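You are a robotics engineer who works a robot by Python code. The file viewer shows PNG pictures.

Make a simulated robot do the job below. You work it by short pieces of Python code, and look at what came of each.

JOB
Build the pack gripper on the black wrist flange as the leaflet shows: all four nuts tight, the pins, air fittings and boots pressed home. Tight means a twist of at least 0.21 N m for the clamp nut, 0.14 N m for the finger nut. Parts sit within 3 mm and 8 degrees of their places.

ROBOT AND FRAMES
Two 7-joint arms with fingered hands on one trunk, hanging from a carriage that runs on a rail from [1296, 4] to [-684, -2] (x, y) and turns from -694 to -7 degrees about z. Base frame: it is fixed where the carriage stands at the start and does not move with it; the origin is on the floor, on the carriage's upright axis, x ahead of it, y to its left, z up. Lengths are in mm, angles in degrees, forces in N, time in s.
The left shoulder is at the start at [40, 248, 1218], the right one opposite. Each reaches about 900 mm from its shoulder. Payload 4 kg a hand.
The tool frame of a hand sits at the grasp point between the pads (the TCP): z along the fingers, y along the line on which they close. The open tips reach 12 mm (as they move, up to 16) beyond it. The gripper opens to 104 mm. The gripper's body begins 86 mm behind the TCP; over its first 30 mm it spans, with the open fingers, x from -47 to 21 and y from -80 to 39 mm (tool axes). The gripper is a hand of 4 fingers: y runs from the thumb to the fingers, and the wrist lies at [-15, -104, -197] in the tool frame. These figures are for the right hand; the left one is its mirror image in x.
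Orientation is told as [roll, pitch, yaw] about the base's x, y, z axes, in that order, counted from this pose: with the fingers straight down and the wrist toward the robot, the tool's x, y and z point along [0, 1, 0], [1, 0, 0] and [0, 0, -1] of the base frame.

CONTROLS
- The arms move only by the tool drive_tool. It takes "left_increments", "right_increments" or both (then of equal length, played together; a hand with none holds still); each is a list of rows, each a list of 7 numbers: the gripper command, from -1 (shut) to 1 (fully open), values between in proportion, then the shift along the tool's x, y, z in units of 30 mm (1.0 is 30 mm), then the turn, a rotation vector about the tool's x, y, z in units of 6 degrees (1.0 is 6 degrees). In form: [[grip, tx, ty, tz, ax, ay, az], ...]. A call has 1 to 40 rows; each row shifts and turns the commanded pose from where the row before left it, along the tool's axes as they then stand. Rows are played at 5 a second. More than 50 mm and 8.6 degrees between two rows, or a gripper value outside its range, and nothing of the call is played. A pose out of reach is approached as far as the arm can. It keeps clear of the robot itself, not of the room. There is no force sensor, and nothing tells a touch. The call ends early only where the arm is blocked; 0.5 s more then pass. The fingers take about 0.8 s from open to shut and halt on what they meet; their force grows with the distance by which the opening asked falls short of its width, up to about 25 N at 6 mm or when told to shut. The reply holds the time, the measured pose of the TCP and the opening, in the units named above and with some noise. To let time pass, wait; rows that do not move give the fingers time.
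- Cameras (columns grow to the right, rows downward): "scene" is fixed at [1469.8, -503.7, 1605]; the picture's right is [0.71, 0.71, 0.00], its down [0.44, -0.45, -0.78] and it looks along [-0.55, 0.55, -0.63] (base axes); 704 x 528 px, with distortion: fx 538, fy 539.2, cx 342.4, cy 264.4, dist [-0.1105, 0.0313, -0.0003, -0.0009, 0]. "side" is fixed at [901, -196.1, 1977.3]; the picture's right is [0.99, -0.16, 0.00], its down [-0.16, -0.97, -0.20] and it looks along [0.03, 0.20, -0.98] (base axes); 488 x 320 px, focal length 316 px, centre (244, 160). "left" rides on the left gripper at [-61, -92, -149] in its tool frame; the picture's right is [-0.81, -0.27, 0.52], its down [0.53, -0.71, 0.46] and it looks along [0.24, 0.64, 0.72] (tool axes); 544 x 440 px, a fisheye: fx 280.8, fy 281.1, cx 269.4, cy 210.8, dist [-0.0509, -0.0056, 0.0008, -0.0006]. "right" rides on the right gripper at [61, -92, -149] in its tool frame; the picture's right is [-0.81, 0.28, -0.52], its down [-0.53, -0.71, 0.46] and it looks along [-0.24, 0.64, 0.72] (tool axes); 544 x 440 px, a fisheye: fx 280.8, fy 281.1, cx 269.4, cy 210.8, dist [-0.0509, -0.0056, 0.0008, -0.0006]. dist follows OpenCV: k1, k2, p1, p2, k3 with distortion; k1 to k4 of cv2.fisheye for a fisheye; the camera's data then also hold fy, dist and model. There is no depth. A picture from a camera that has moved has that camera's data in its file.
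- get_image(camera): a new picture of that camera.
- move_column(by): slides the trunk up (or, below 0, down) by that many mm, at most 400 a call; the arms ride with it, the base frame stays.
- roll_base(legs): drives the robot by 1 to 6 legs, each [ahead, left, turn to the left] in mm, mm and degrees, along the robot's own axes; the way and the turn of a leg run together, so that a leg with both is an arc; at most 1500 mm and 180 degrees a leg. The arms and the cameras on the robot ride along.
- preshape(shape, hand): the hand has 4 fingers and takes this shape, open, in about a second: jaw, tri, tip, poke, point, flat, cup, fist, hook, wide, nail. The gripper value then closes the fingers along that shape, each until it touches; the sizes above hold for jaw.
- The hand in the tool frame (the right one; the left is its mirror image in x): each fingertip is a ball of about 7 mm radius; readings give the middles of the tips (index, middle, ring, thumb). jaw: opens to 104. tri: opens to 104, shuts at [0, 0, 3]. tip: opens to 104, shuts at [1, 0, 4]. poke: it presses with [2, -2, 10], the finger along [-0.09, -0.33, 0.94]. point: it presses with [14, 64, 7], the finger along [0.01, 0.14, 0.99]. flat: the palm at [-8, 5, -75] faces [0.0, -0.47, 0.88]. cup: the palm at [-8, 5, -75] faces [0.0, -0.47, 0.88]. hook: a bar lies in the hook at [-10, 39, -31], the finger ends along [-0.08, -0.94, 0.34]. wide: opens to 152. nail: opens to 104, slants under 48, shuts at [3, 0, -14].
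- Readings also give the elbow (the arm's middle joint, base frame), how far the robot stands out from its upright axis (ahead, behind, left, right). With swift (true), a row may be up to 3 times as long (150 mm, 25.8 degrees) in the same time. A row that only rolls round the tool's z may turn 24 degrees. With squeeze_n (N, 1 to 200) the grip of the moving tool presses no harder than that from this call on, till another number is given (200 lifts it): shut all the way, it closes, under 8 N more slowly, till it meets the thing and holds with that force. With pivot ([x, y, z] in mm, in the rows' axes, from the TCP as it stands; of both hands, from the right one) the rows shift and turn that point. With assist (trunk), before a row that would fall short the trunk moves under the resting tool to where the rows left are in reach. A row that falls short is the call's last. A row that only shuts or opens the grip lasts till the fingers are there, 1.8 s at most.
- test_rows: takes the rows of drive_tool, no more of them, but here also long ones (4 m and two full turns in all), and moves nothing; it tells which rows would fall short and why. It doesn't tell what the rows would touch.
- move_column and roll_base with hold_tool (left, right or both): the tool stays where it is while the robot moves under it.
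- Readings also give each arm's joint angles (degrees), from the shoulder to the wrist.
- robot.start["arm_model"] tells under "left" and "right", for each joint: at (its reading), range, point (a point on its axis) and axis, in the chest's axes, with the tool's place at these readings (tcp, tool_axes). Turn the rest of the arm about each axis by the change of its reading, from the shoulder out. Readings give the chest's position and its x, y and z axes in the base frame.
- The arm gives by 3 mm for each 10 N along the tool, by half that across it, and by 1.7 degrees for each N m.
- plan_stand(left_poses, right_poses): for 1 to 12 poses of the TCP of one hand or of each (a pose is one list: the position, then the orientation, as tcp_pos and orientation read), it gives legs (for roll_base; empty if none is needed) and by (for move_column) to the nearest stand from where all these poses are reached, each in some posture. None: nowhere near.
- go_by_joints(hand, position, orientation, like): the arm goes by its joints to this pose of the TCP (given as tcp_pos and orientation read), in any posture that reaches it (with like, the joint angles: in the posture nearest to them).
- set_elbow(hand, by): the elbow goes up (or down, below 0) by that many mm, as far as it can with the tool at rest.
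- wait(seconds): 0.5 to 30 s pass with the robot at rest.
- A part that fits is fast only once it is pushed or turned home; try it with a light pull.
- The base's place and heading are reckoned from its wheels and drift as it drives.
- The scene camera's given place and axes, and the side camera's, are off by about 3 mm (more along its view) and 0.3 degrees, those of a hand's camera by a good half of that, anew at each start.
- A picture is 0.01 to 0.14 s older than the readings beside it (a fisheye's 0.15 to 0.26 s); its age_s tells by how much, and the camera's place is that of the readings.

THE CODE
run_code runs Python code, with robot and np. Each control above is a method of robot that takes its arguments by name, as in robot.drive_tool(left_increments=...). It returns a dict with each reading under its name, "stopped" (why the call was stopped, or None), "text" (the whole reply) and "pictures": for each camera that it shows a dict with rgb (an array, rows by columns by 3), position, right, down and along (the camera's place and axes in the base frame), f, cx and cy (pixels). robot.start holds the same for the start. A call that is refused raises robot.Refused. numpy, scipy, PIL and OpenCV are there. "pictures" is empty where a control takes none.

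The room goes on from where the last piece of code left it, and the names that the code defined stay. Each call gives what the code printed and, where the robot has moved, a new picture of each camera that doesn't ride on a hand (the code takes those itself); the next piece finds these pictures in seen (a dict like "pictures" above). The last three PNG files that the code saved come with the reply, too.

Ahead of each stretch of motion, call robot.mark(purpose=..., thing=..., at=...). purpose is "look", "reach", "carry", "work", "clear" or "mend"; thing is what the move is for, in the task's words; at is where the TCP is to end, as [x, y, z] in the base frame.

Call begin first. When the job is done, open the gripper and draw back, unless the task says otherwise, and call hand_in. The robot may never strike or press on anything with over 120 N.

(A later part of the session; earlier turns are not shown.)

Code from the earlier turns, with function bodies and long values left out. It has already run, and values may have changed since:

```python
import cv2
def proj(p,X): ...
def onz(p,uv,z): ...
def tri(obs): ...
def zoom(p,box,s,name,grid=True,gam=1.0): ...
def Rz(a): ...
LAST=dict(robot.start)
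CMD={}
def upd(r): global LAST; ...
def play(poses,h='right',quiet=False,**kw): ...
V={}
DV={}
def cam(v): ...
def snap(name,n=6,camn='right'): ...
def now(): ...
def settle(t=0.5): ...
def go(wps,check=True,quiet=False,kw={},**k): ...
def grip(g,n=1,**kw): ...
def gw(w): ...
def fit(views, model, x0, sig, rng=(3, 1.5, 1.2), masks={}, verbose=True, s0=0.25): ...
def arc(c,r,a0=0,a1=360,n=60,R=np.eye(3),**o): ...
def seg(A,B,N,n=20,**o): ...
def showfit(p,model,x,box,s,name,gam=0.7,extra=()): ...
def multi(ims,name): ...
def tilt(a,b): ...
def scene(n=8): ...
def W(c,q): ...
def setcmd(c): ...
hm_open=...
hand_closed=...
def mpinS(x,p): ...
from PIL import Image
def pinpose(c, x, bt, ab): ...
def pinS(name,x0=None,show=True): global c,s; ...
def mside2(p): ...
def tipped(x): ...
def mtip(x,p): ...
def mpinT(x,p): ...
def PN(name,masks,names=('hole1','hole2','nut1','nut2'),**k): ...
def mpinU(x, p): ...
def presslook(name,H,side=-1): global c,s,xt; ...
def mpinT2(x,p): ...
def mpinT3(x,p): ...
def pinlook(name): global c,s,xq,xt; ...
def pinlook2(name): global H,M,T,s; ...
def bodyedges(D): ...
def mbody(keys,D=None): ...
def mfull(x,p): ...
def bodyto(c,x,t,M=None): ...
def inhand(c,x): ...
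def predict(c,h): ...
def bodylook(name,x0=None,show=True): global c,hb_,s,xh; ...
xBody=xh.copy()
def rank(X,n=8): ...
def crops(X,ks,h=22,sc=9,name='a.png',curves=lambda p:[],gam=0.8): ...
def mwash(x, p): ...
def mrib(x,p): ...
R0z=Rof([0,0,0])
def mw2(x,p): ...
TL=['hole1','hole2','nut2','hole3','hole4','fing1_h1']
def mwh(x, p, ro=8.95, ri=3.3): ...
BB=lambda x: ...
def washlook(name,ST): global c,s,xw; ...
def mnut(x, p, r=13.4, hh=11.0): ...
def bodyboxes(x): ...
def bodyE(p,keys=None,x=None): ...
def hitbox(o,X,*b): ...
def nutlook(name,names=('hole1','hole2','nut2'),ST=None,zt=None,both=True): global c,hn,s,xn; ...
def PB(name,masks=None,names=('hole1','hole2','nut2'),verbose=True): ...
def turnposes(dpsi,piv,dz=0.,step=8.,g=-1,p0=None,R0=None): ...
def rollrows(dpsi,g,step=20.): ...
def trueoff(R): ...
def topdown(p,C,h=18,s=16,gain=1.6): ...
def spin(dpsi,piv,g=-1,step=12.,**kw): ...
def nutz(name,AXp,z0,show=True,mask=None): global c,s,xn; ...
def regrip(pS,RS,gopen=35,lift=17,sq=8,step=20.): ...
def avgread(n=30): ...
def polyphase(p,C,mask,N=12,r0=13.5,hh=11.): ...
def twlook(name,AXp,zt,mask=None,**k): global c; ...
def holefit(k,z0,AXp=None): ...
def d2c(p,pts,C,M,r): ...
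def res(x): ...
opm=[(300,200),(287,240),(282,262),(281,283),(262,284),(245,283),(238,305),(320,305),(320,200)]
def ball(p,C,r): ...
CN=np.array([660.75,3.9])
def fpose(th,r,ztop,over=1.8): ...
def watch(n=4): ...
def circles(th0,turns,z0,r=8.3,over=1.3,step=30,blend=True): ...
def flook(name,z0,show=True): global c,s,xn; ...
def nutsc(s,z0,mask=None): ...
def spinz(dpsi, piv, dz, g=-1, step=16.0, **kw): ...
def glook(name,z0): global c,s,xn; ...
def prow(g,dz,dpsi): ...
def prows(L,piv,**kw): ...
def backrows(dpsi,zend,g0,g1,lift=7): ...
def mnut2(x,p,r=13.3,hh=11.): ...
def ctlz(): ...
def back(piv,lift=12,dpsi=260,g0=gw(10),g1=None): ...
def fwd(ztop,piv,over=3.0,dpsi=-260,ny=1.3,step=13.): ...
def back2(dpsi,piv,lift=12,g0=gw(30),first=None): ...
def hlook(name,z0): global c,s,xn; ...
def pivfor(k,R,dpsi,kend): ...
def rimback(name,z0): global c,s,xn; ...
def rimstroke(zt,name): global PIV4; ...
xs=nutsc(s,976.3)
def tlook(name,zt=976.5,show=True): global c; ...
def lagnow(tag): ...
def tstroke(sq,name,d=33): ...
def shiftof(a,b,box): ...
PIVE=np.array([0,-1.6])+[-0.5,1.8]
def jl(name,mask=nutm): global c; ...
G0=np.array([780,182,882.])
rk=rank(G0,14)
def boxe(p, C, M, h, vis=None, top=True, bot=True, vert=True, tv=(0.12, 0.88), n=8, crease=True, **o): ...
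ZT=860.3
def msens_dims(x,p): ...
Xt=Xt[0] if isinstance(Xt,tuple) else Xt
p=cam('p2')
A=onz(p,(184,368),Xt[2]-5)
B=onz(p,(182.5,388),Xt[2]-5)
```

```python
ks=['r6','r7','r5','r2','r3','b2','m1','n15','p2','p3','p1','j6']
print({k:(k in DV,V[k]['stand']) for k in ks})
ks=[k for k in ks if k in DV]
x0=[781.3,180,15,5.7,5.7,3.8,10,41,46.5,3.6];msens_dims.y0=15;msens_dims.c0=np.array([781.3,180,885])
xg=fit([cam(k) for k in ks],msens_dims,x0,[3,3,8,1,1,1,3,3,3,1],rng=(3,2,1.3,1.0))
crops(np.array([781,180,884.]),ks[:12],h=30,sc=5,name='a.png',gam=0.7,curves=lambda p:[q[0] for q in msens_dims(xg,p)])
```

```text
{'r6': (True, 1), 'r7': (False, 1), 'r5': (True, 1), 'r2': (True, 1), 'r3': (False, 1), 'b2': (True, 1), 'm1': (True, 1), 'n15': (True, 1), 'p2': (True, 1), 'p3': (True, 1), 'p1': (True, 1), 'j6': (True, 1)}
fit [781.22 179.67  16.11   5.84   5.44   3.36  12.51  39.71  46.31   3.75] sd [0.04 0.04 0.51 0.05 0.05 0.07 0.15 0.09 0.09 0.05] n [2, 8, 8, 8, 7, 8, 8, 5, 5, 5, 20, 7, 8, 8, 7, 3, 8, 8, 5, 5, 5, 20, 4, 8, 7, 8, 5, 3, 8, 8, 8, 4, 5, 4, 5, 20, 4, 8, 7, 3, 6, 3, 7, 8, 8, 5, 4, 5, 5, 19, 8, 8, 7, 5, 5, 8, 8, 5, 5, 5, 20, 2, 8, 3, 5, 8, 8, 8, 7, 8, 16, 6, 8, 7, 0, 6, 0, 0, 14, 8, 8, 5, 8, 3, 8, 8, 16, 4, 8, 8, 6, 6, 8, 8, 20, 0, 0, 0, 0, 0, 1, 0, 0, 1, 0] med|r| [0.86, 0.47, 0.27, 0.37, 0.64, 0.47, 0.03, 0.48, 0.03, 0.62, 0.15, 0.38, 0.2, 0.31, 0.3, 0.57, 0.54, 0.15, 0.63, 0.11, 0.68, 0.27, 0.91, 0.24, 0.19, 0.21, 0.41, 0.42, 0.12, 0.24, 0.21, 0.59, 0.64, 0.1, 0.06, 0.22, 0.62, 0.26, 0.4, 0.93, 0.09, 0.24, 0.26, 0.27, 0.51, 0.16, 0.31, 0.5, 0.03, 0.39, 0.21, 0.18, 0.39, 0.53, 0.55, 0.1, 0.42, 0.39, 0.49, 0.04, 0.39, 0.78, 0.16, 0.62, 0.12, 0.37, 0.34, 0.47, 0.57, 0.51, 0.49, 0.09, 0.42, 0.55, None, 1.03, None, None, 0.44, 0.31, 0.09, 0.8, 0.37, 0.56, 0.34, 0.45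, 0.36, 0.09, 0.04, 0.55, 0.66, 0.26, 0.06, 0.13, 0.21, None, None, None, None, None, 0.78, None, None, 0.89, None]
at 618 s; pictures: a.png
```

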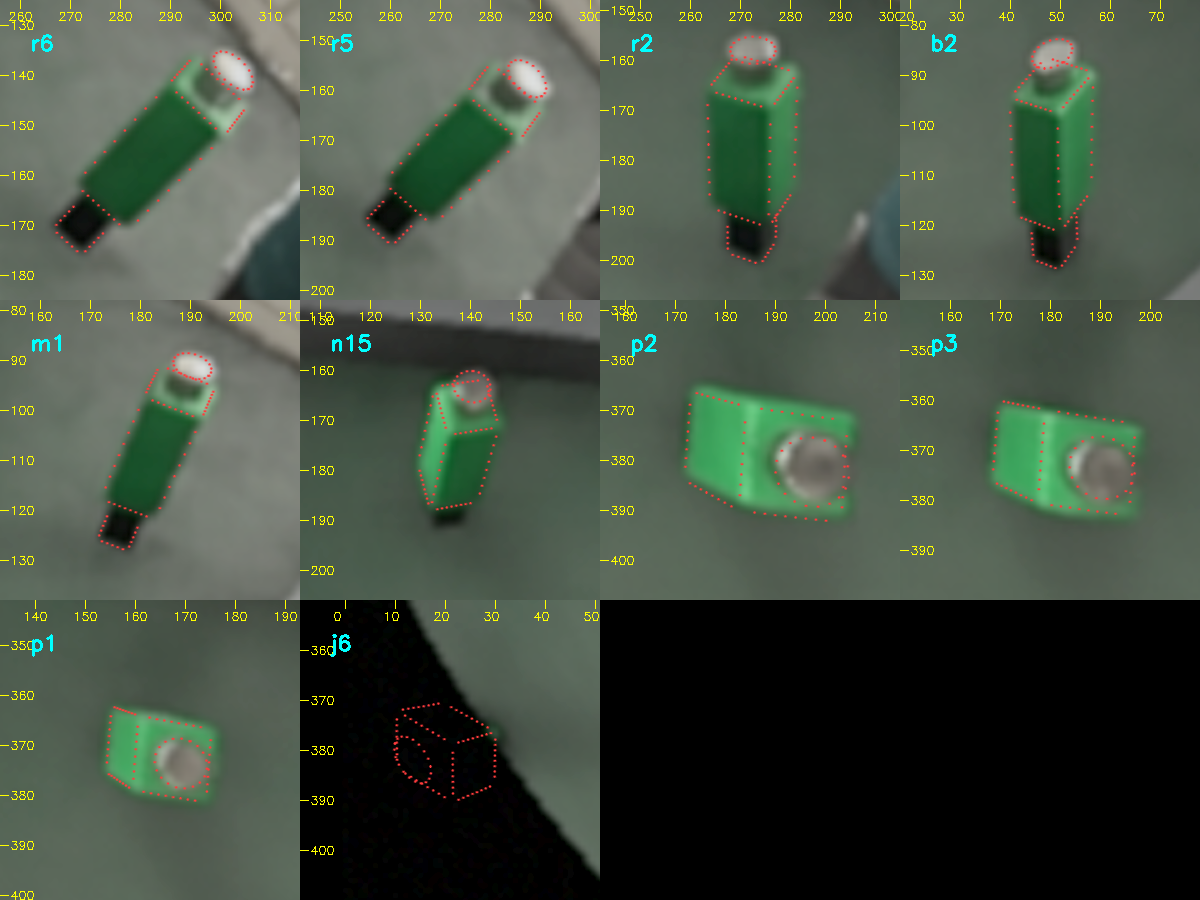

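```python
setcmd(cam('j10'));GS=np.array([781.2,179.7]);p0,R0,g0=CMD['right']
Rp=Rz(196.1)@R0z
robot.mark(purpose='reach',thing='green sensor',at=[781.,180.,896.])
go([(p0+[0,-0.5,22],R0,g0),(np.array([690,10,1030.]),Rz(240)@R0z,gw(50)),(np.array([765,110,1025.]),Rz(212)@R0z,gw(70)),(np.r_[GS,950.],Rp,gw(90))],v=34,w=8)
upd(robot.preshape(shape='tip',hand='right'));CMD['right'][2]=1.0
settle();p=snap('s1',8)
Image.fromarray(cv2.resize(p['rgb'],None,fx=2,fy=2,interpolation=cv2.INTER_CUBIC)).save('b.png');print(TL)
```

```text
t 620.2 tcp [782.58 182.98 948.65] rpy [   0.41    0.01 -164.06] err [ 1.38  3.28 -1.35] [-0.39 -0.12 -0.16] w 89.1 q [44.4, 16.3, -87.8, 67.6, 88.9, -75.9, -112.3] Lelb [522.8, 364.7, 1285.2] chest z 1540.0
  tips [[9.8, 51.9, 4.2], [-8.9, 52.4, 3.7], [-26.1, -6.5, -55.8], [0.5, -53.3, 3.2]]
['hole1', 'hole2', 'hole3', 'hole4', 'fing1_h1']
at 622 s; pictures: scene, side, b.png
```

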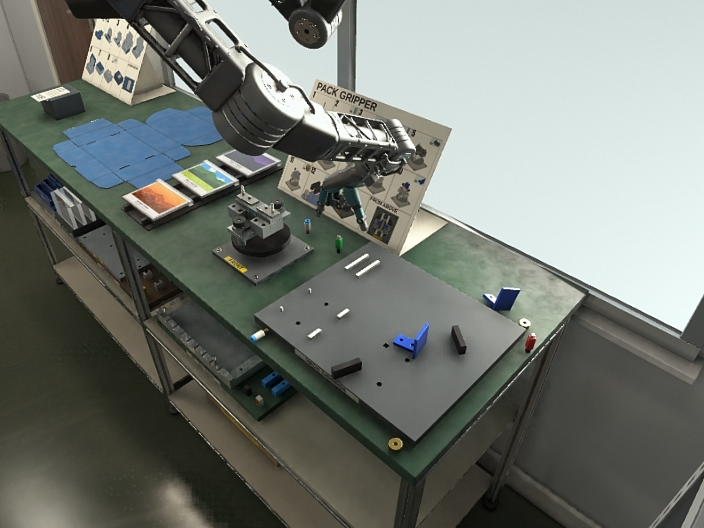

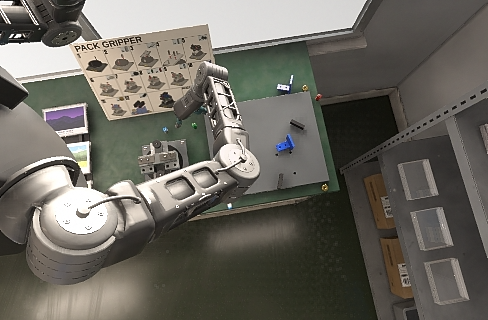

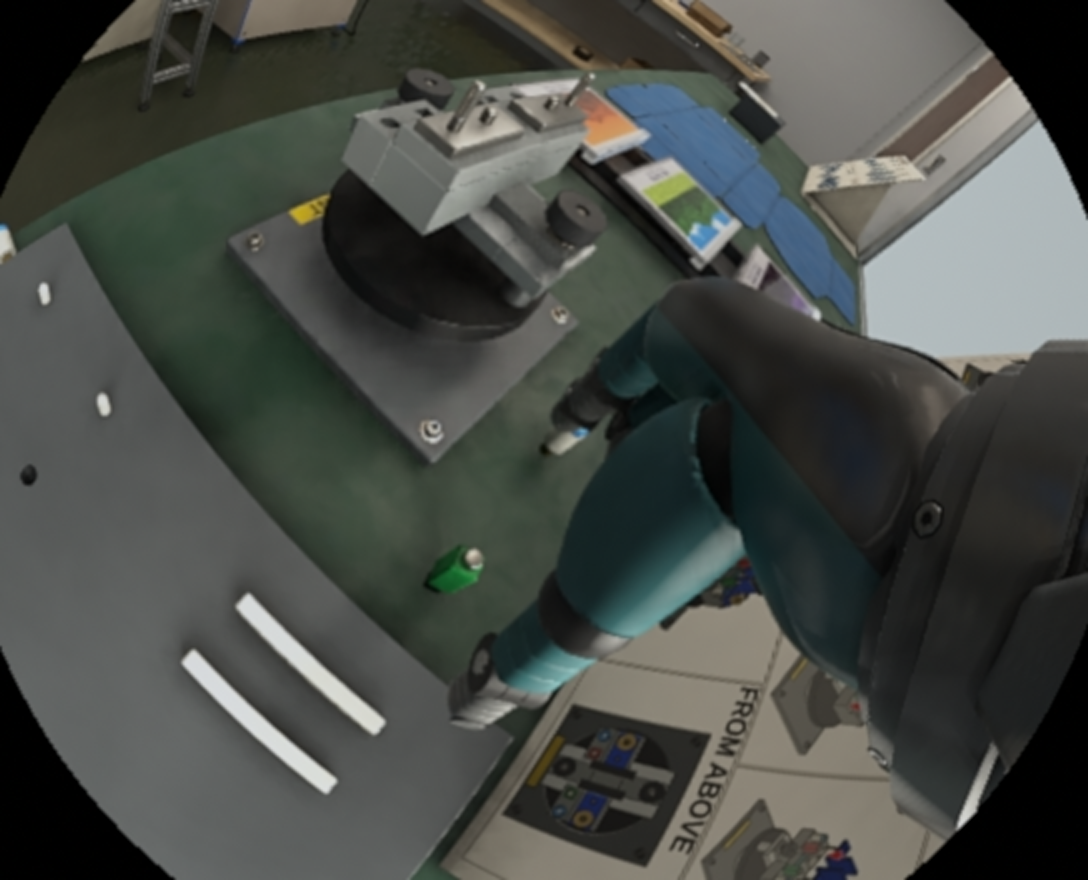

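```python
c=PB('s1',masks=[hm_open],names=('hole1',))
SD=dict(a=5.85,pg=3.45,zp=12.3,zb=39.9,zc=46.3,rc=3.75)
def msens(x,p,peg=True):
    # x: bottom centre of the peg, tilt x, tilt y, yaw
    M=tilt(x[3],x[4])@Rz(x[5]);B=np.array(x[:3]);a,pg,zp,zb,zc,rc=[SD[k] for k in('a','pg','zp','zb','zc','rc')]
    vis=Rz(msens.y0).T@(p['position']-msens.c0)
    L=boxe(p,B+M[:,2]*(zp+zb)/2,M,[a,a,(zb-zp)/2],vis=vis,thr=3)
    if peg and vis[2]/np.linalg.norm(vis)<0.86: L+=boxe(p,B+M[:,2]*zp/2,M,[pg,pg,zp/2],vis=vis,top=False,tv=(0.05,0.4),n=5,crease=False,pol=1,thr=3)
    L.append(arc(B+M[:,2]*zc,rc,0,360,20,M,thr=4));return L
msens.y0=16;msens.c0=np.r_[GS,885]
xs_=fit([c],msens,[GS[0],GS[1],ZT,0,0,16.1],[2,2,0.3,0.1,0.1,3],rng=(3,2,1.2))
u=proj(c,np.r_[GS,885])[0].astype(int);showfit(c,msens,xs_,(u[0]-30,u[1]-30,u[0]+30,u[1]+30),10,'a.png');
# rectified leaflet panel
src=np.float32([[355,368],[324,432.5],[252,408.5],[286,352.5]]);dst=np.float32([[0,0],[500,0],[500,600],[0,600]])+50
Image.fromarray((255*(cv2.warpPerspective(V['s1']['rgb'],cv2.getPerspectiveTransform(src,dst),(600,700),flags=cv2.INTER_CUBIC)/255.*1.6).clip(0,1)**0.8).astype(np.uint8)).save('b.png')
```

```text
s1 dv [-2.81 -2.87 -0.43 -0.01  0.03 -0.02] sd [0.19 0.17 0.18] edges 306 0.22 pts {} tcp [779.56 180.31 948.24] rpy [   0.32    0.09 -164.03]
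fit [780.87 179.51 860.22   0.     0.02  16.92] sd [0.21 0.11 0.3  0.1  0.1  1.02] n [8, 8, 7, 7, 8, 7, 3, 8, 8, 20] med|r| [0.23, 0.57, 0.51, 0.34, 0.3, 0.53, 0.28, 0.08, 0.16, 0.22]
at 622 s; pictures: a.png, b.png
```

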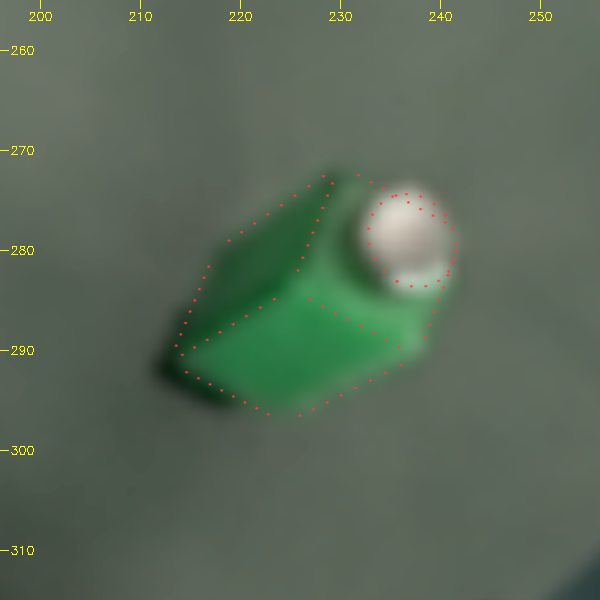

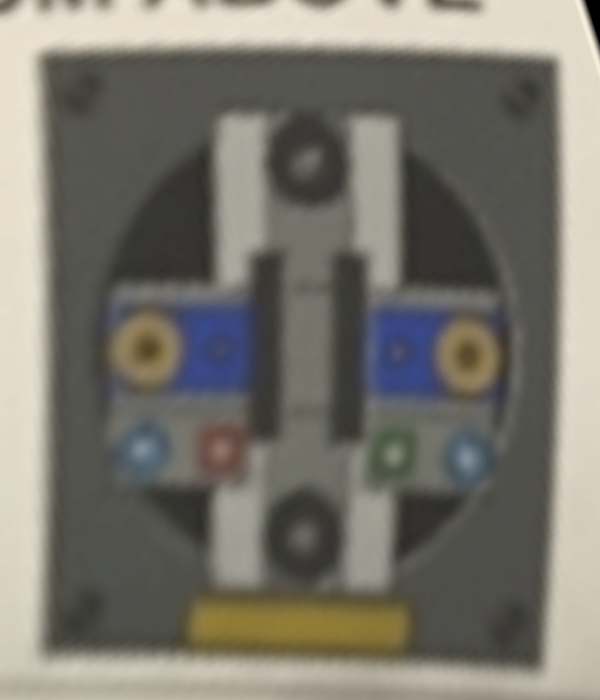

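```python
setcmd(c);GS=xs_[:2].copy();Rp=Rz(196.5)@R0z;PC=np.array([0.3,-0.7,0]);pt=np.r_[GS,896.]-Rp@PC
robot.mark(purpose='reach',thing='green sensor',at=[float(v) for v in pt])
play([(pt+[0,0,z],Rp,gw(30)) for z in (49,43,35,26,17,9,3,0)],squeeze_n=200);settle(0.8)
snap('s2',6);c=PB('s2',masks=[hand_closed],names=('hole1',))
pm=[(262,228),(283,205),(320,205),(320,330),(238,330),(238,292),(250,280),(281,282),(283,250),(270,250),(262,244)]
xs2=fit([c],msens,[GS[0],GS[1],ZT,0,0,16.5],[2,2,0.3,0.1,0.1,3],masks={0:[pm]},rng=(3,2,1.2));print('in tool',c['R'].T@(xs2[:3]+[0,0,39.9]-c['tcp']),LAST['right_fingertips'])
showfit(c,msens,xs2,(215,215,305,305),8,'a.png');
```

```text
t 623.6 tcp [781.67 181.52 897.41] rpy [  -0.12   -0.24 -163.52] err [1.55 1.92 1.41] [ 0.05  0.26 -0.02] w 29.1 q [41.6, 10.2, -89.0, 53.5, 89.8, -72.8, -121.4] Lelb [519.8, 367.6, 1287.3] chest z 1541.1
  tips [[0.6, 22.3, 3.7], [-8.8, -3.9, -47.0], [-25.5, -7.0, -54.8], [-0.4, -22.0, 2.9]]
s2 dv [-2.38 -1.92 -0.77 -0.01 -0.   -0.03] sd [0.18 0.15 0.18] edges 244 0.23 pts {} tcp [779.6  179.4  896.57] rpy [  -0.09   -0.2  -163.56]
fit [780.64 179.48 860.2   -0.04   0.02  17.88] sd [0.22 0.11 0.29 0.1  0.1  0.96] n [8, 7, 4, 8, 5, 6, 0, 8, 8, 5, 5, 5, 5, 16] med|r| [0.32, 0.37, 0.31, 0.39, 0.32, 0.16, None, 0.18, 0.28, 0.51, 0.1, 0.37, 0.88, 0.52]
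in tool [ 0.22 -1.01 -3.54] [[0.6, 22.3, 3.7], [-8.8, -3.9, -47.0], [-25.5, -7.0, -54.8], [-0.3, -23.8, 2.4]]
at 624 s; pictures: scene, side, a.png
```

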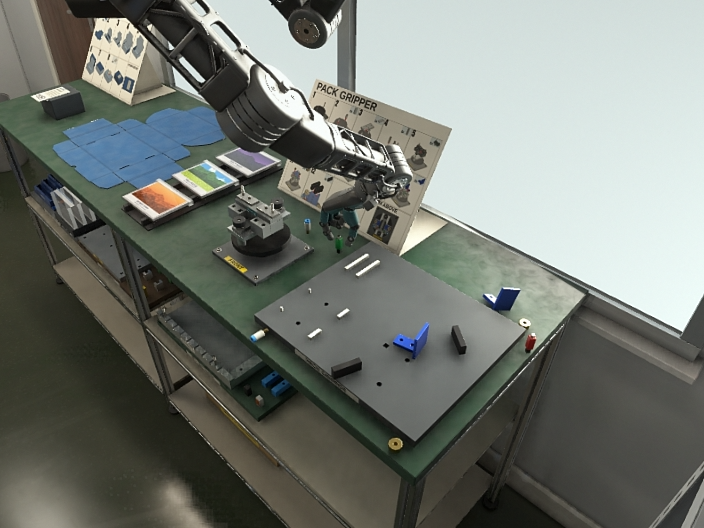

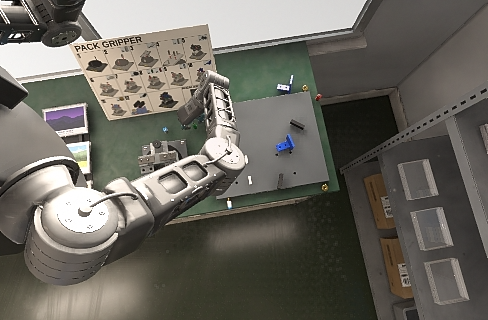

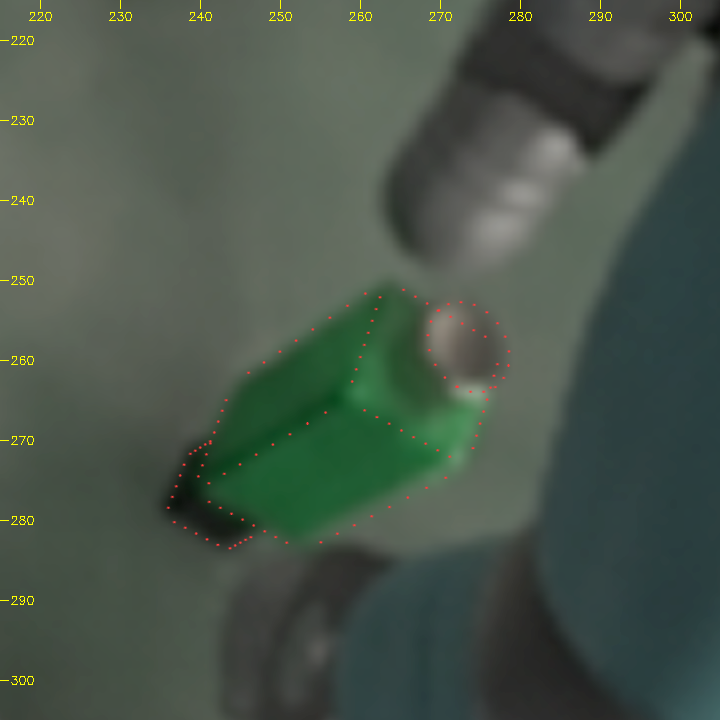

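```python
pt=CMD['right'][0]+[0,0,-1.5]
robot.mark(purpose='carry',thing='green sensor',at=[688.,28.,1022.])
play([(pt,Rp,gw(22)),(pt,Rp,-1.),(pt,Rp,-1.)],squeeze_n=5,quiet=True);print(LAST['right_grip_width'],LAST['right_fingertips'])
play([(pt+[0,0,z],Rp,-1.) for z in (3,9,16)]);settle(0.8)
snap('s3',8);s=scene(12);c=PB('s3',masks=[hand_closed],names=('hole1',))
B0=W(c,[0.3,-1,39.9-5]);msens.c0=B0+[0,0,25];msens.y0=16.5
pm2=[(262,228),(283,205),(320,205),(320,330),(238,330),(238,292),(244,276),(252,268),(262,266),(283,262),(283,250),(270,256),(258,250)]
xs3=fit([c],msens,[*B0,0,0,16.5],[2,2,1,3,3,5],masks={0:[pm2]},rng=(3,2,1.2));print('in tool',c['R'].T@(xs3[:3]-c['tcp']),LAST['right_fingertips'])
us=proj(s,B0+[0,0,25])[0].astype(int)
multi([showfit(c,msens,xs3,(215,215,305,305),7,'a.png'),showfit(s,msens,xs3,(us[0]-20,us[1]-20,us[0]+20,us[1]+20),15,'a.png')],'a.png')
```

```text
7.8 [[1.7, 11.6, 4.3], [-9.2, -3.1, -51.0], [-24.6, -7.6, -58.1], [-0.6, -11.9, 3.2]]
t 627.2 tcp [781.62 181.35 912.09] rpy [  -0.19   -0.05 -163.58] err [1.5  1.75 1.59] [ 0.17  0.1  -0.08] w 7.9 q [42.4, 12.2, -88.7, 58.0, 89.4, -73.5, -118.7] Lelb [519.8, 367.6, 1287.3] chest z 1541.1
  tips [[1.7, 11.6, 4.3], [-9.1, -3.3, -56.1], [-24.8, -5.1, -64.6], [-0.6, -11.9, 3.2]]
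s3 dv [-2.61 -1.51 -0.77 -0.05 -0.   -0.01] sd [0.18 0.16 0.17] edges 247 0.23 pts {} tcp [779.09 179.79 911.29] rpy [  -0.16   -0.1  -163.56]
fit [781.03 179.19 875.94  -0.91  -0.49  19.92] sd [0.53 0.2  0.91 0.36 0.41 1.2 ] n [2, 6, 6, 1, 2, 0, 0, 4, 7, 5, 4, 0, 5, 8] med|r| [0.5, 0.61, 0.19, 0.72, 0.12, None, None, 0.08, 0.26, 0.07, 0.11, None, 0.44, 0.12]
in tool [ 1.22 -1.75 35.35] [[1.7, 11.6, 4.3], [-9.1, -3.3, -56.1], [-24.8, -5.1, -64.6], [-0.6, -11.9, 3.2]]
at 628 s; pictures: scene, side, a.png
```

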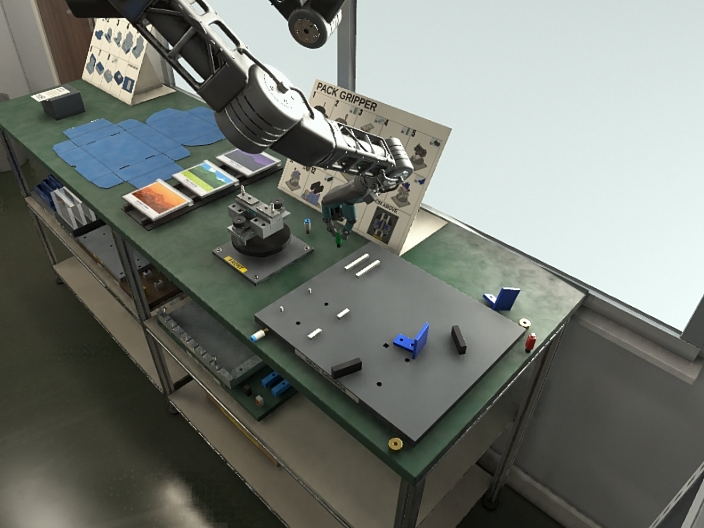

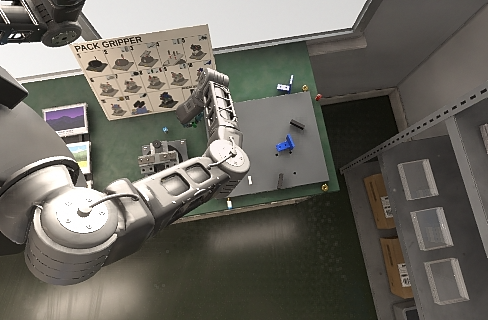

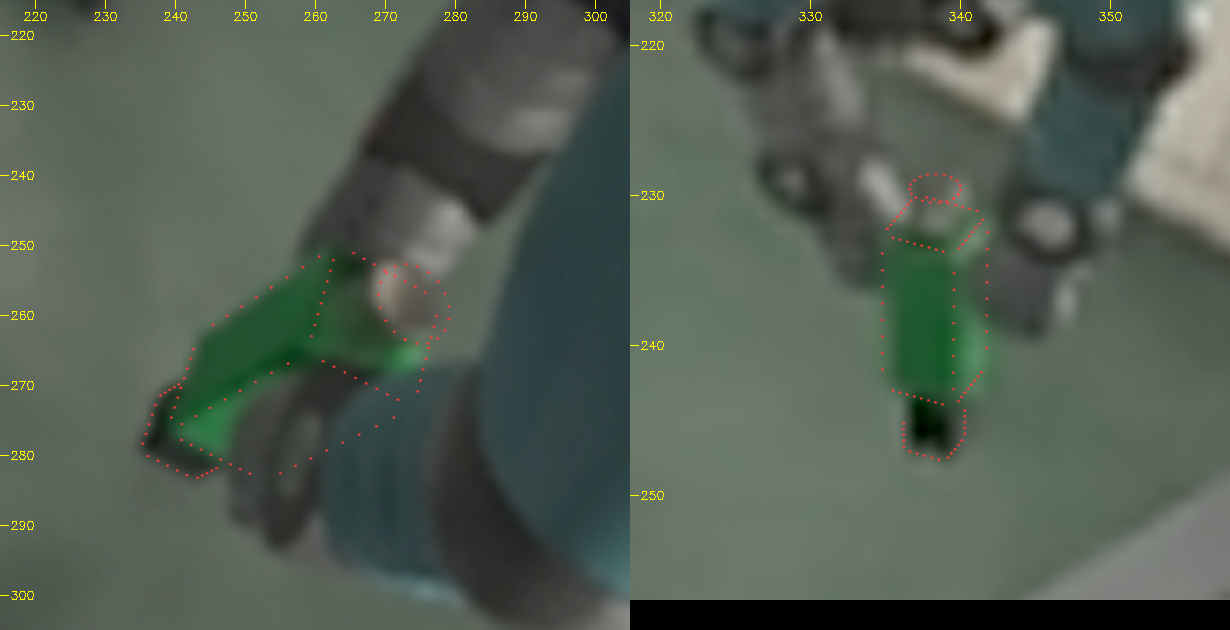

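```python
setcmd(c);MB=tilt(xBody[3],xBody[4])@Rz(xBody[5])
def BW(x,y,z): return np.array(xBody[:3])+MB@np.array([x,y,z],float)
HG=BW(27.03,-27.76,26);HR=BW(-27.03,-27.76,26);print(HG,HR)
bt=c['R'].T@(xs3[:3]-c['tcp']);Rq=Rz(180.66-2.0)@R0z
pt=HG+[0,0,7]-Rq@bt
robot.mark(purpose='carry',thing='green sensor',at=[float(v) for v in pt])
go([(np.array([775,165,1000.]),Rz(194)@R0z,-1),(np.array([740,80,1062.]),Rz(186)@R0z,-1),(pt+[3,0,36],Rq,-1),(pt,Rq,-1)],v=30,w=8);settle(0.8)
def slook(name,H,y0=0.66,mask=pm2):
    global c,s,xs
    snap(name,8);s=scene(14);c=PB(name,masks=[hand_closed,[(230,250),(280,245),(280,290),(230,290)]],names=(),verbose=False)
    B0=W(c,bt);msens.c0=B0+[0,0,25];msens.y0=y0
    xs=fit([c,s],msens,[*B0,0,0,y0],[1.5,1.5,0.7,2,2,4],masks={0:[mask]},rng=(3,2,1.2),verbose=False);print('sensor',xs,'- hole',xs[:3]-H,'in tool',c['R'].T@(xs[:3]-c['tcp']),'read-ctl',now()[0]-ctlz(),LAST['right_fingertips'][0],LAST['right_fingertips'][3])
    sq=np.vstack([seg(H+MB@np.array(a),H+MB@np.array(b),[0,0,1],7)[0] for a,b in(([-4.2,-4.2,0],[4.2,-4.2,0]),([4.2,-4.2,0],[4.2,4.2,0]),([4.2,4.2,0],[-4.2,4.2,0]),([-4.2,4.2,0],[-4.2,-4.2,0]))])
    us=proj(s,B0+[0,0,22])[0].astype(int)
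    multi([showfit(c,msens,xs,(212,232,292,305),9,'a.png',extra=[(sq,(0,255,255))]),showfit(s,msens,xs,(us[0]-20,us[1]-20,us[0]+20,us[1]+22),15,'a.png',extra=[(sq,(0,255,255))])],'a.png')
slook('s4',HG)
```

```text
[688.23  28.08 976.4 ] [634.17  27.45 976.36]
t 630.9 tcp [ 690.61   32.4  1019.88] rpy [ -0.08  -0.25 178.75] err [4.1  3.06 1.14] [0.08 0.25 0.09] w 7.9 q [35.8, 47.6, -91.0, 116.5, 75.8, -60.1, -79.8] Lelb [519.0, 365.8, 1286.0] chest z 1540.7
  tips [[1.7, 11.6, 4.3], [-9.1, -3.3, -56.1], [-24.8, -5.1, -64.6], [-0.6, -11.9, 3.2]]
sensor [689.45  27.83 983.58  -0.94   0.87   2.36] - hole [ 1.21 -0.25  7.18] in tool [ 1.93 -1.69 34.54] read-ctl [0.41 0.59 0.65] [1.7, 11.6, 4.3] [0.8, -11.6, 2.9]
at 632 s; pictures: scene, side, a.png
```

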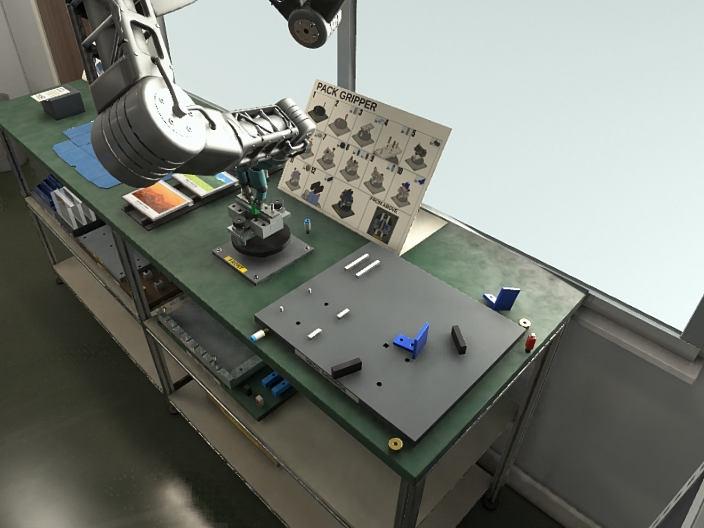

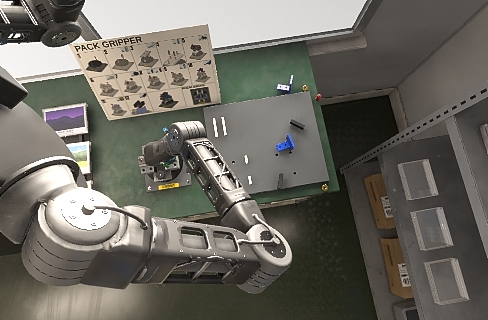

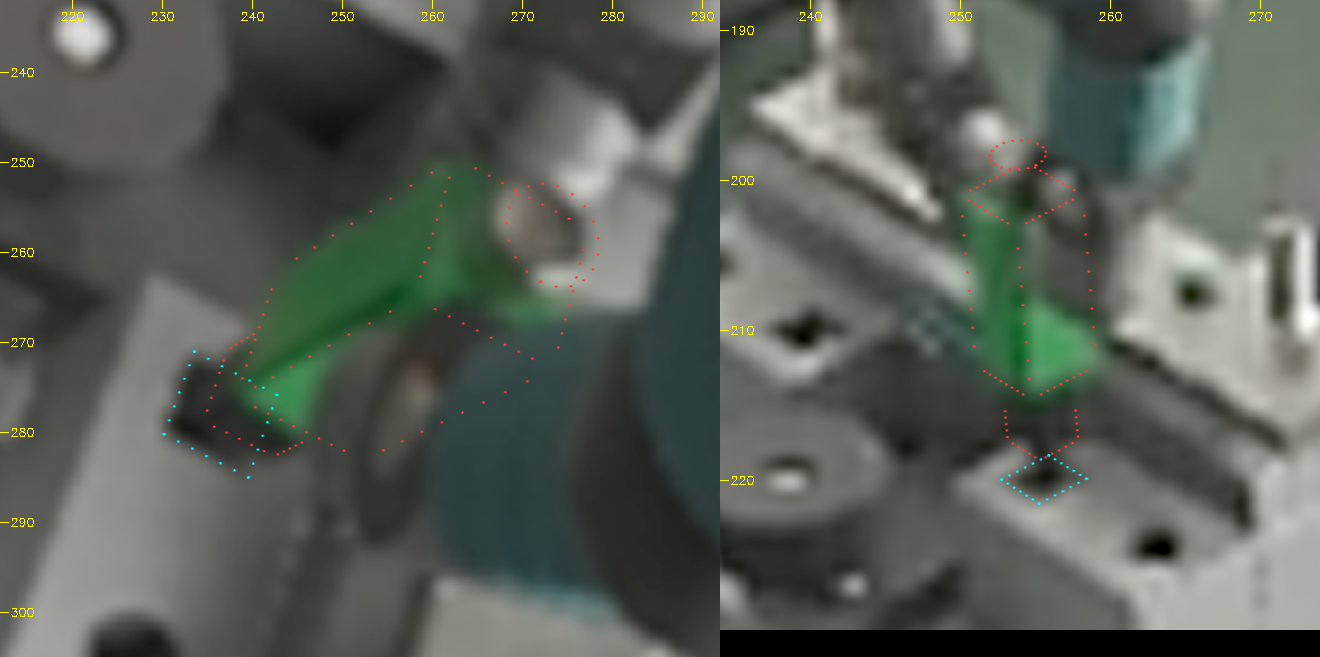

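```python
def moveobj(c,X,target,dR=np.eye(3)):
    # pose of the hand that takes the held point X to target and turns it by dR
    return target+dR@(c['tcp']-X),dR@c['R']
bt=c['R'].T@(xs[:3]-c['tcp']);setcmd(c)
pt,Rq=moveobj(c,xs[:3],HG+[0,0,1.5],tilt(0.6,-0.5)@Rz(-1.3))
play([(pt+[0,0,2.5],Rq,-1.),(pt,Rq,-1.)],quiet=True);settle(0.8);slook('s5',HG)
```

```text
sensor [689.64  26.85 977.75  -2.05  -1.91   1.76] - hole [ 1.41 -1.23  1.36] in tool [ 3.17 -3.47 35.28] read-ctl [-0.52 -1.93 -0.32] [1.7, 11.6, 4.3] [0.8, -11.6, 2.9]
at 633 s; pictures: scene, side, a.png
```

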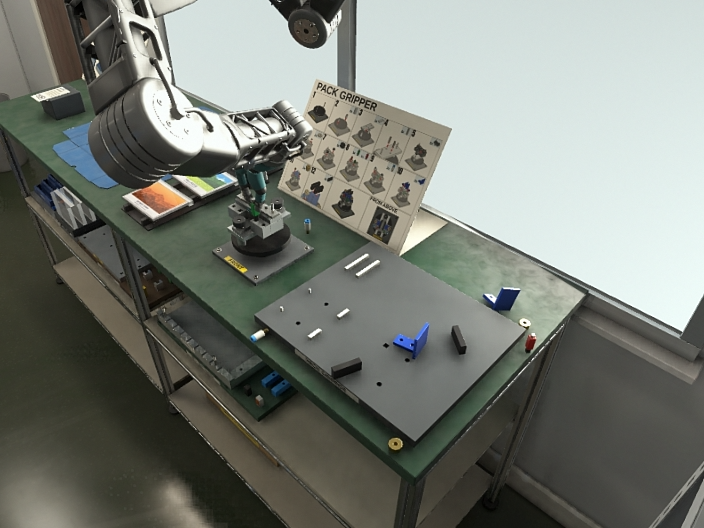

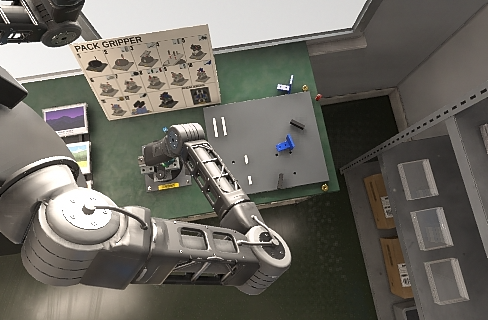

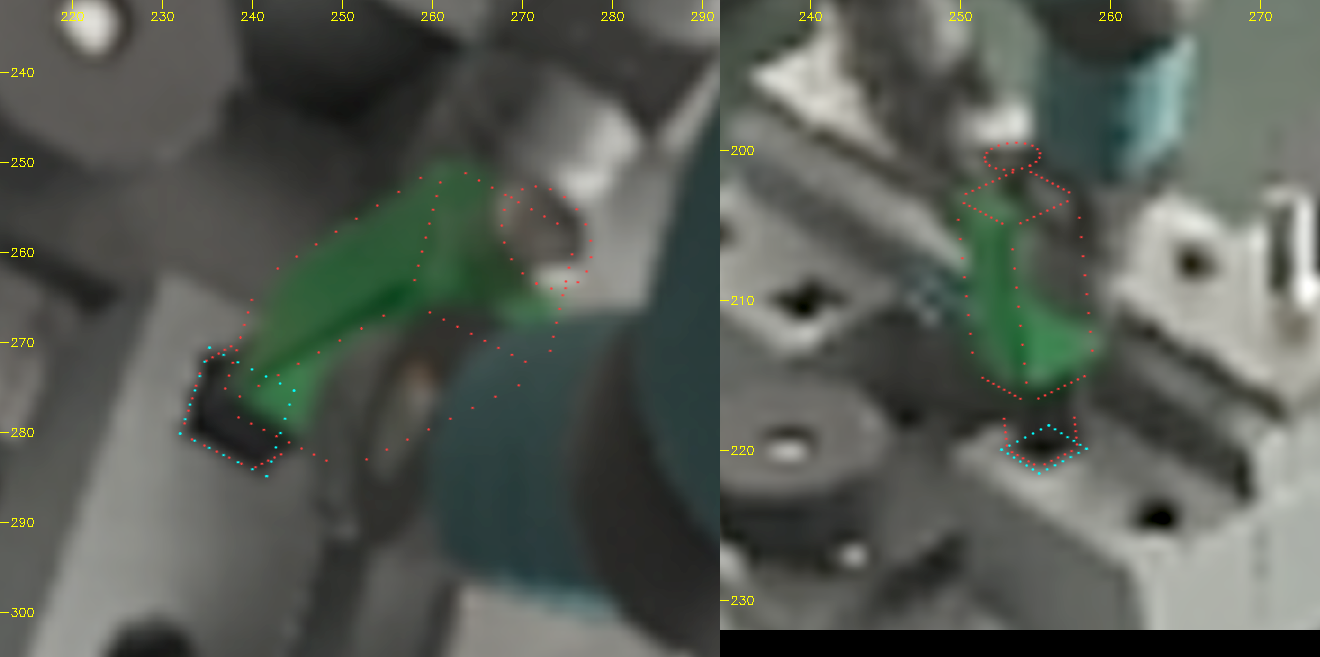

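```python
print(W(c,bt)-HG,c['tcp']-CMD['right'][0],DV['s5'],DV['s4'])
settle();snap('s6',8);c=PB('s6',masks=[hand_closed,[(230,250),(280,245),(280,290),(230,290)]],names=());print(W(c,bt)-HG,c['tcp']-CMD['right'][0],now()[0]-ctlz())
x=np.r_[W(c,bt),-0.3,0.4,1.0]
sq=lambda H:np.vstack([seg(H+MB@np.array(a),H+MB@np.array(b),[0,0,1],7)[0] for a,b in(([-4.2,-4.2,0],[4.2,-4.2,0]),([4.2,-4.2,0],[4.2,4.2,0]),([4.2,4.2,0],[-4.2,4.2,0]),([-4.2,4.2,0],[-4.2,-4.2,0]))])
multi([showfit(c,msens,x,(226,245,282,292),12,'a.png',gam=0.5,extra=[(sq(HG),(0,255,255))]),zoom(c,(226,245,282,292),12,'a.png',gam=0.5)],'a.png')
```

```text
[-0.31  0.08  2.1 ] [-0.34  0.14  0.6 ] [-1.44 -0.03 -0.22 -0.01  0.12  0.02] [-2.63 -2.46 -1.8  -0.05  0.11  0.06]
s6 dv [-1.54 -0.05 -0.27  0.    0.12  0.01] sd [0.15 0.11 0.26] edges 283 0.22 pts {} tcp [ 686.19   29.82 1012.99] rpy [ -0.54   0.21 177.54]
[-0.29  0.06  2.04] [-0.33  0.12  0.54] [-0.41 -1.94 -0.33]
at 634 s; pictures: scene, side, a.png
```

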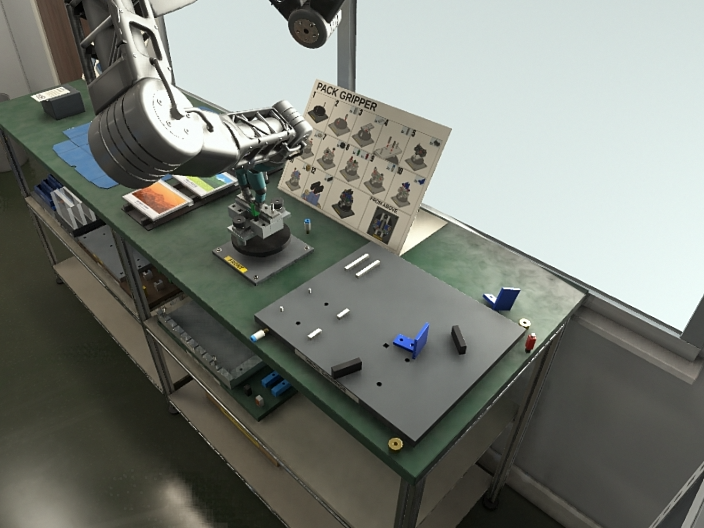

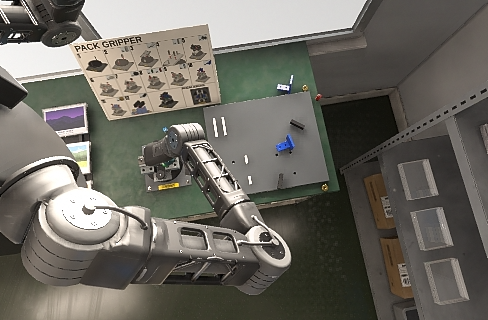

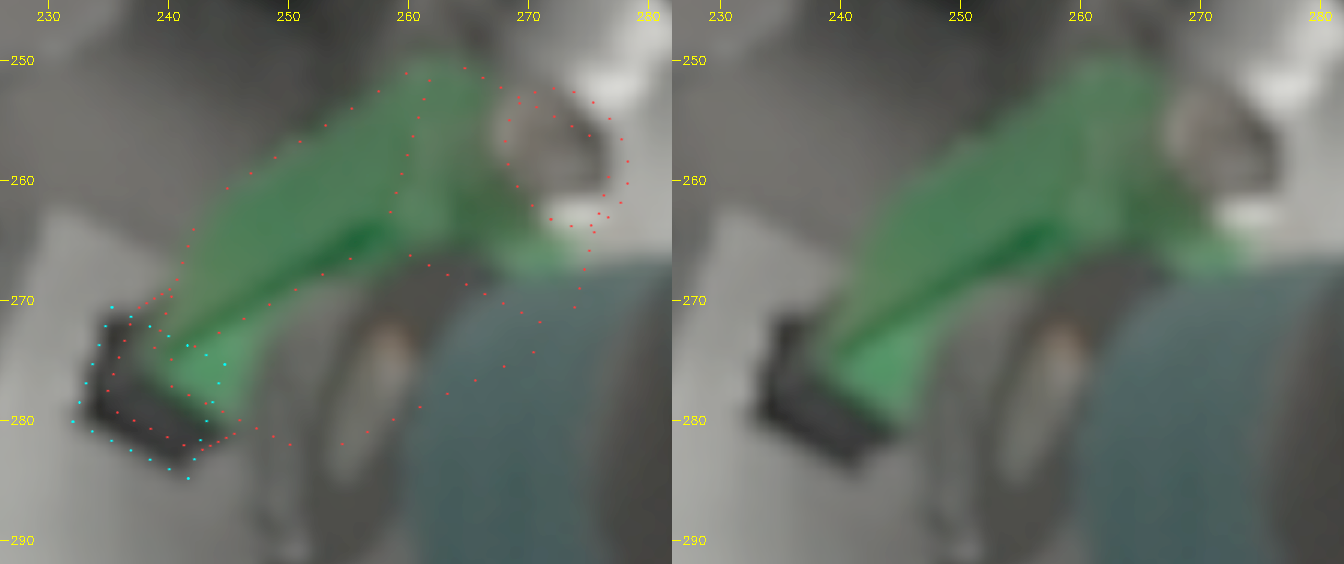

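```python
setcmd(c);p0,Rq,_=CMD['right']
play([(p0+[0.2,0,-2],Rq,-1.),(p0+[0.25,0,-4],Rq,-1.),(p0+[0.25,0,-6],Rq,-1.)],quiet=True);settle(0.8)
def schk(name,H):
    global c
    snap(name,6);c=PB(name,masks=[hand_closed,[(230,250),(280,245),(280,290),(230,290)]],names=(),verbose=False);print('peg-hole',W(c,bt)-H,'give',c['tcp']-CMD['right'][0],'read-ctl',now()[0]-ctlz(),LAST['right_fingertips'][0],LAST['right_fingertips'][3])
    x=np.r_[W(c,bt),-0.3,0.4,1.0];s=scene(10);us=proj(s,H+[0,0,16])[0].astype(int)
    multi([showfit(c,msens,x,(226,245,282,292),12,'a.png',gam=0.5,extra=[(sq(H),(0,255,255))]),showfit(s,msens,x,(us[0]-18,us[1]-19,us[0]+18,us[1]+19),15,'a.png',extra=[(sq(H),(0,255,255))])],'a.png')
schk('s7',HG)
```

```text
peg-hole [-0.54  0.48 -2.13] give [-0.46  0.42  1.83] read-ctl [-0.43 -0.9   2.57] [1.2, 9.8, 4.1] [0.8, -9.2, 1.4]
at 635 s; pictures: scene, side, a.png
```

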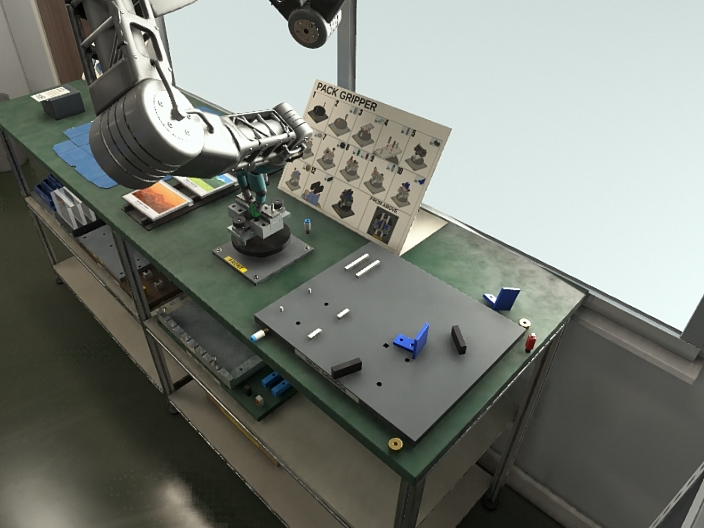

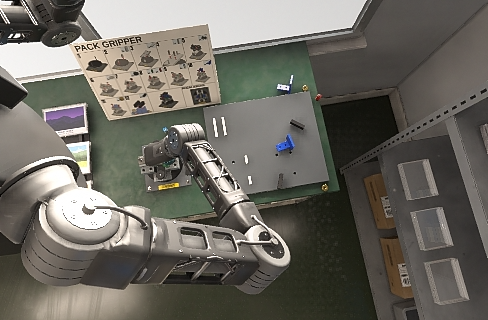

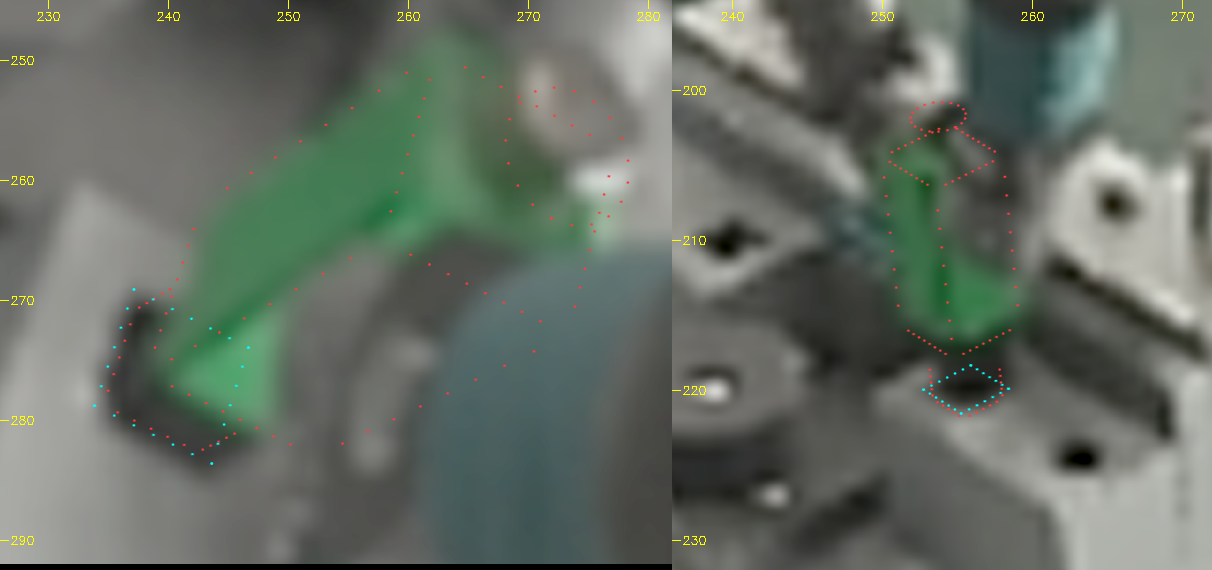

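```python
def tdv(p,C,h=9,s=36,gain=2.0):
    im=topdown(p,C,h=h,s=s,gain=gain);im=np.ascontiguousarray(im)
    for k in range(-h+1,h):
        X=int((k+h)*s);cv2.line(im,(X,0),(X,10),(255,255,0),1);cv2.line(im,(0,X),(10,X),(255,255,0),1)
        if k%2==0: cv2.putText(im,str(k),(X-6,24),0,0.4,(255,255,0),1);cv2.putText(im,str(-k),(12,X+4),0,0.4,(255,255,0),1)
    return im
ims=[tdv(cam(k),HG,s=24) for k in('s7','s6','i0','g1')]
multi(ims[:2],'a.png');multi(ims[2:],'b.png')
multi([tdv(cam(k),HG,s=24) for k in('j0','j1','i6')],'c.png')
```

```text
at 635 s; pictures: a.png, b.png, c.png
```

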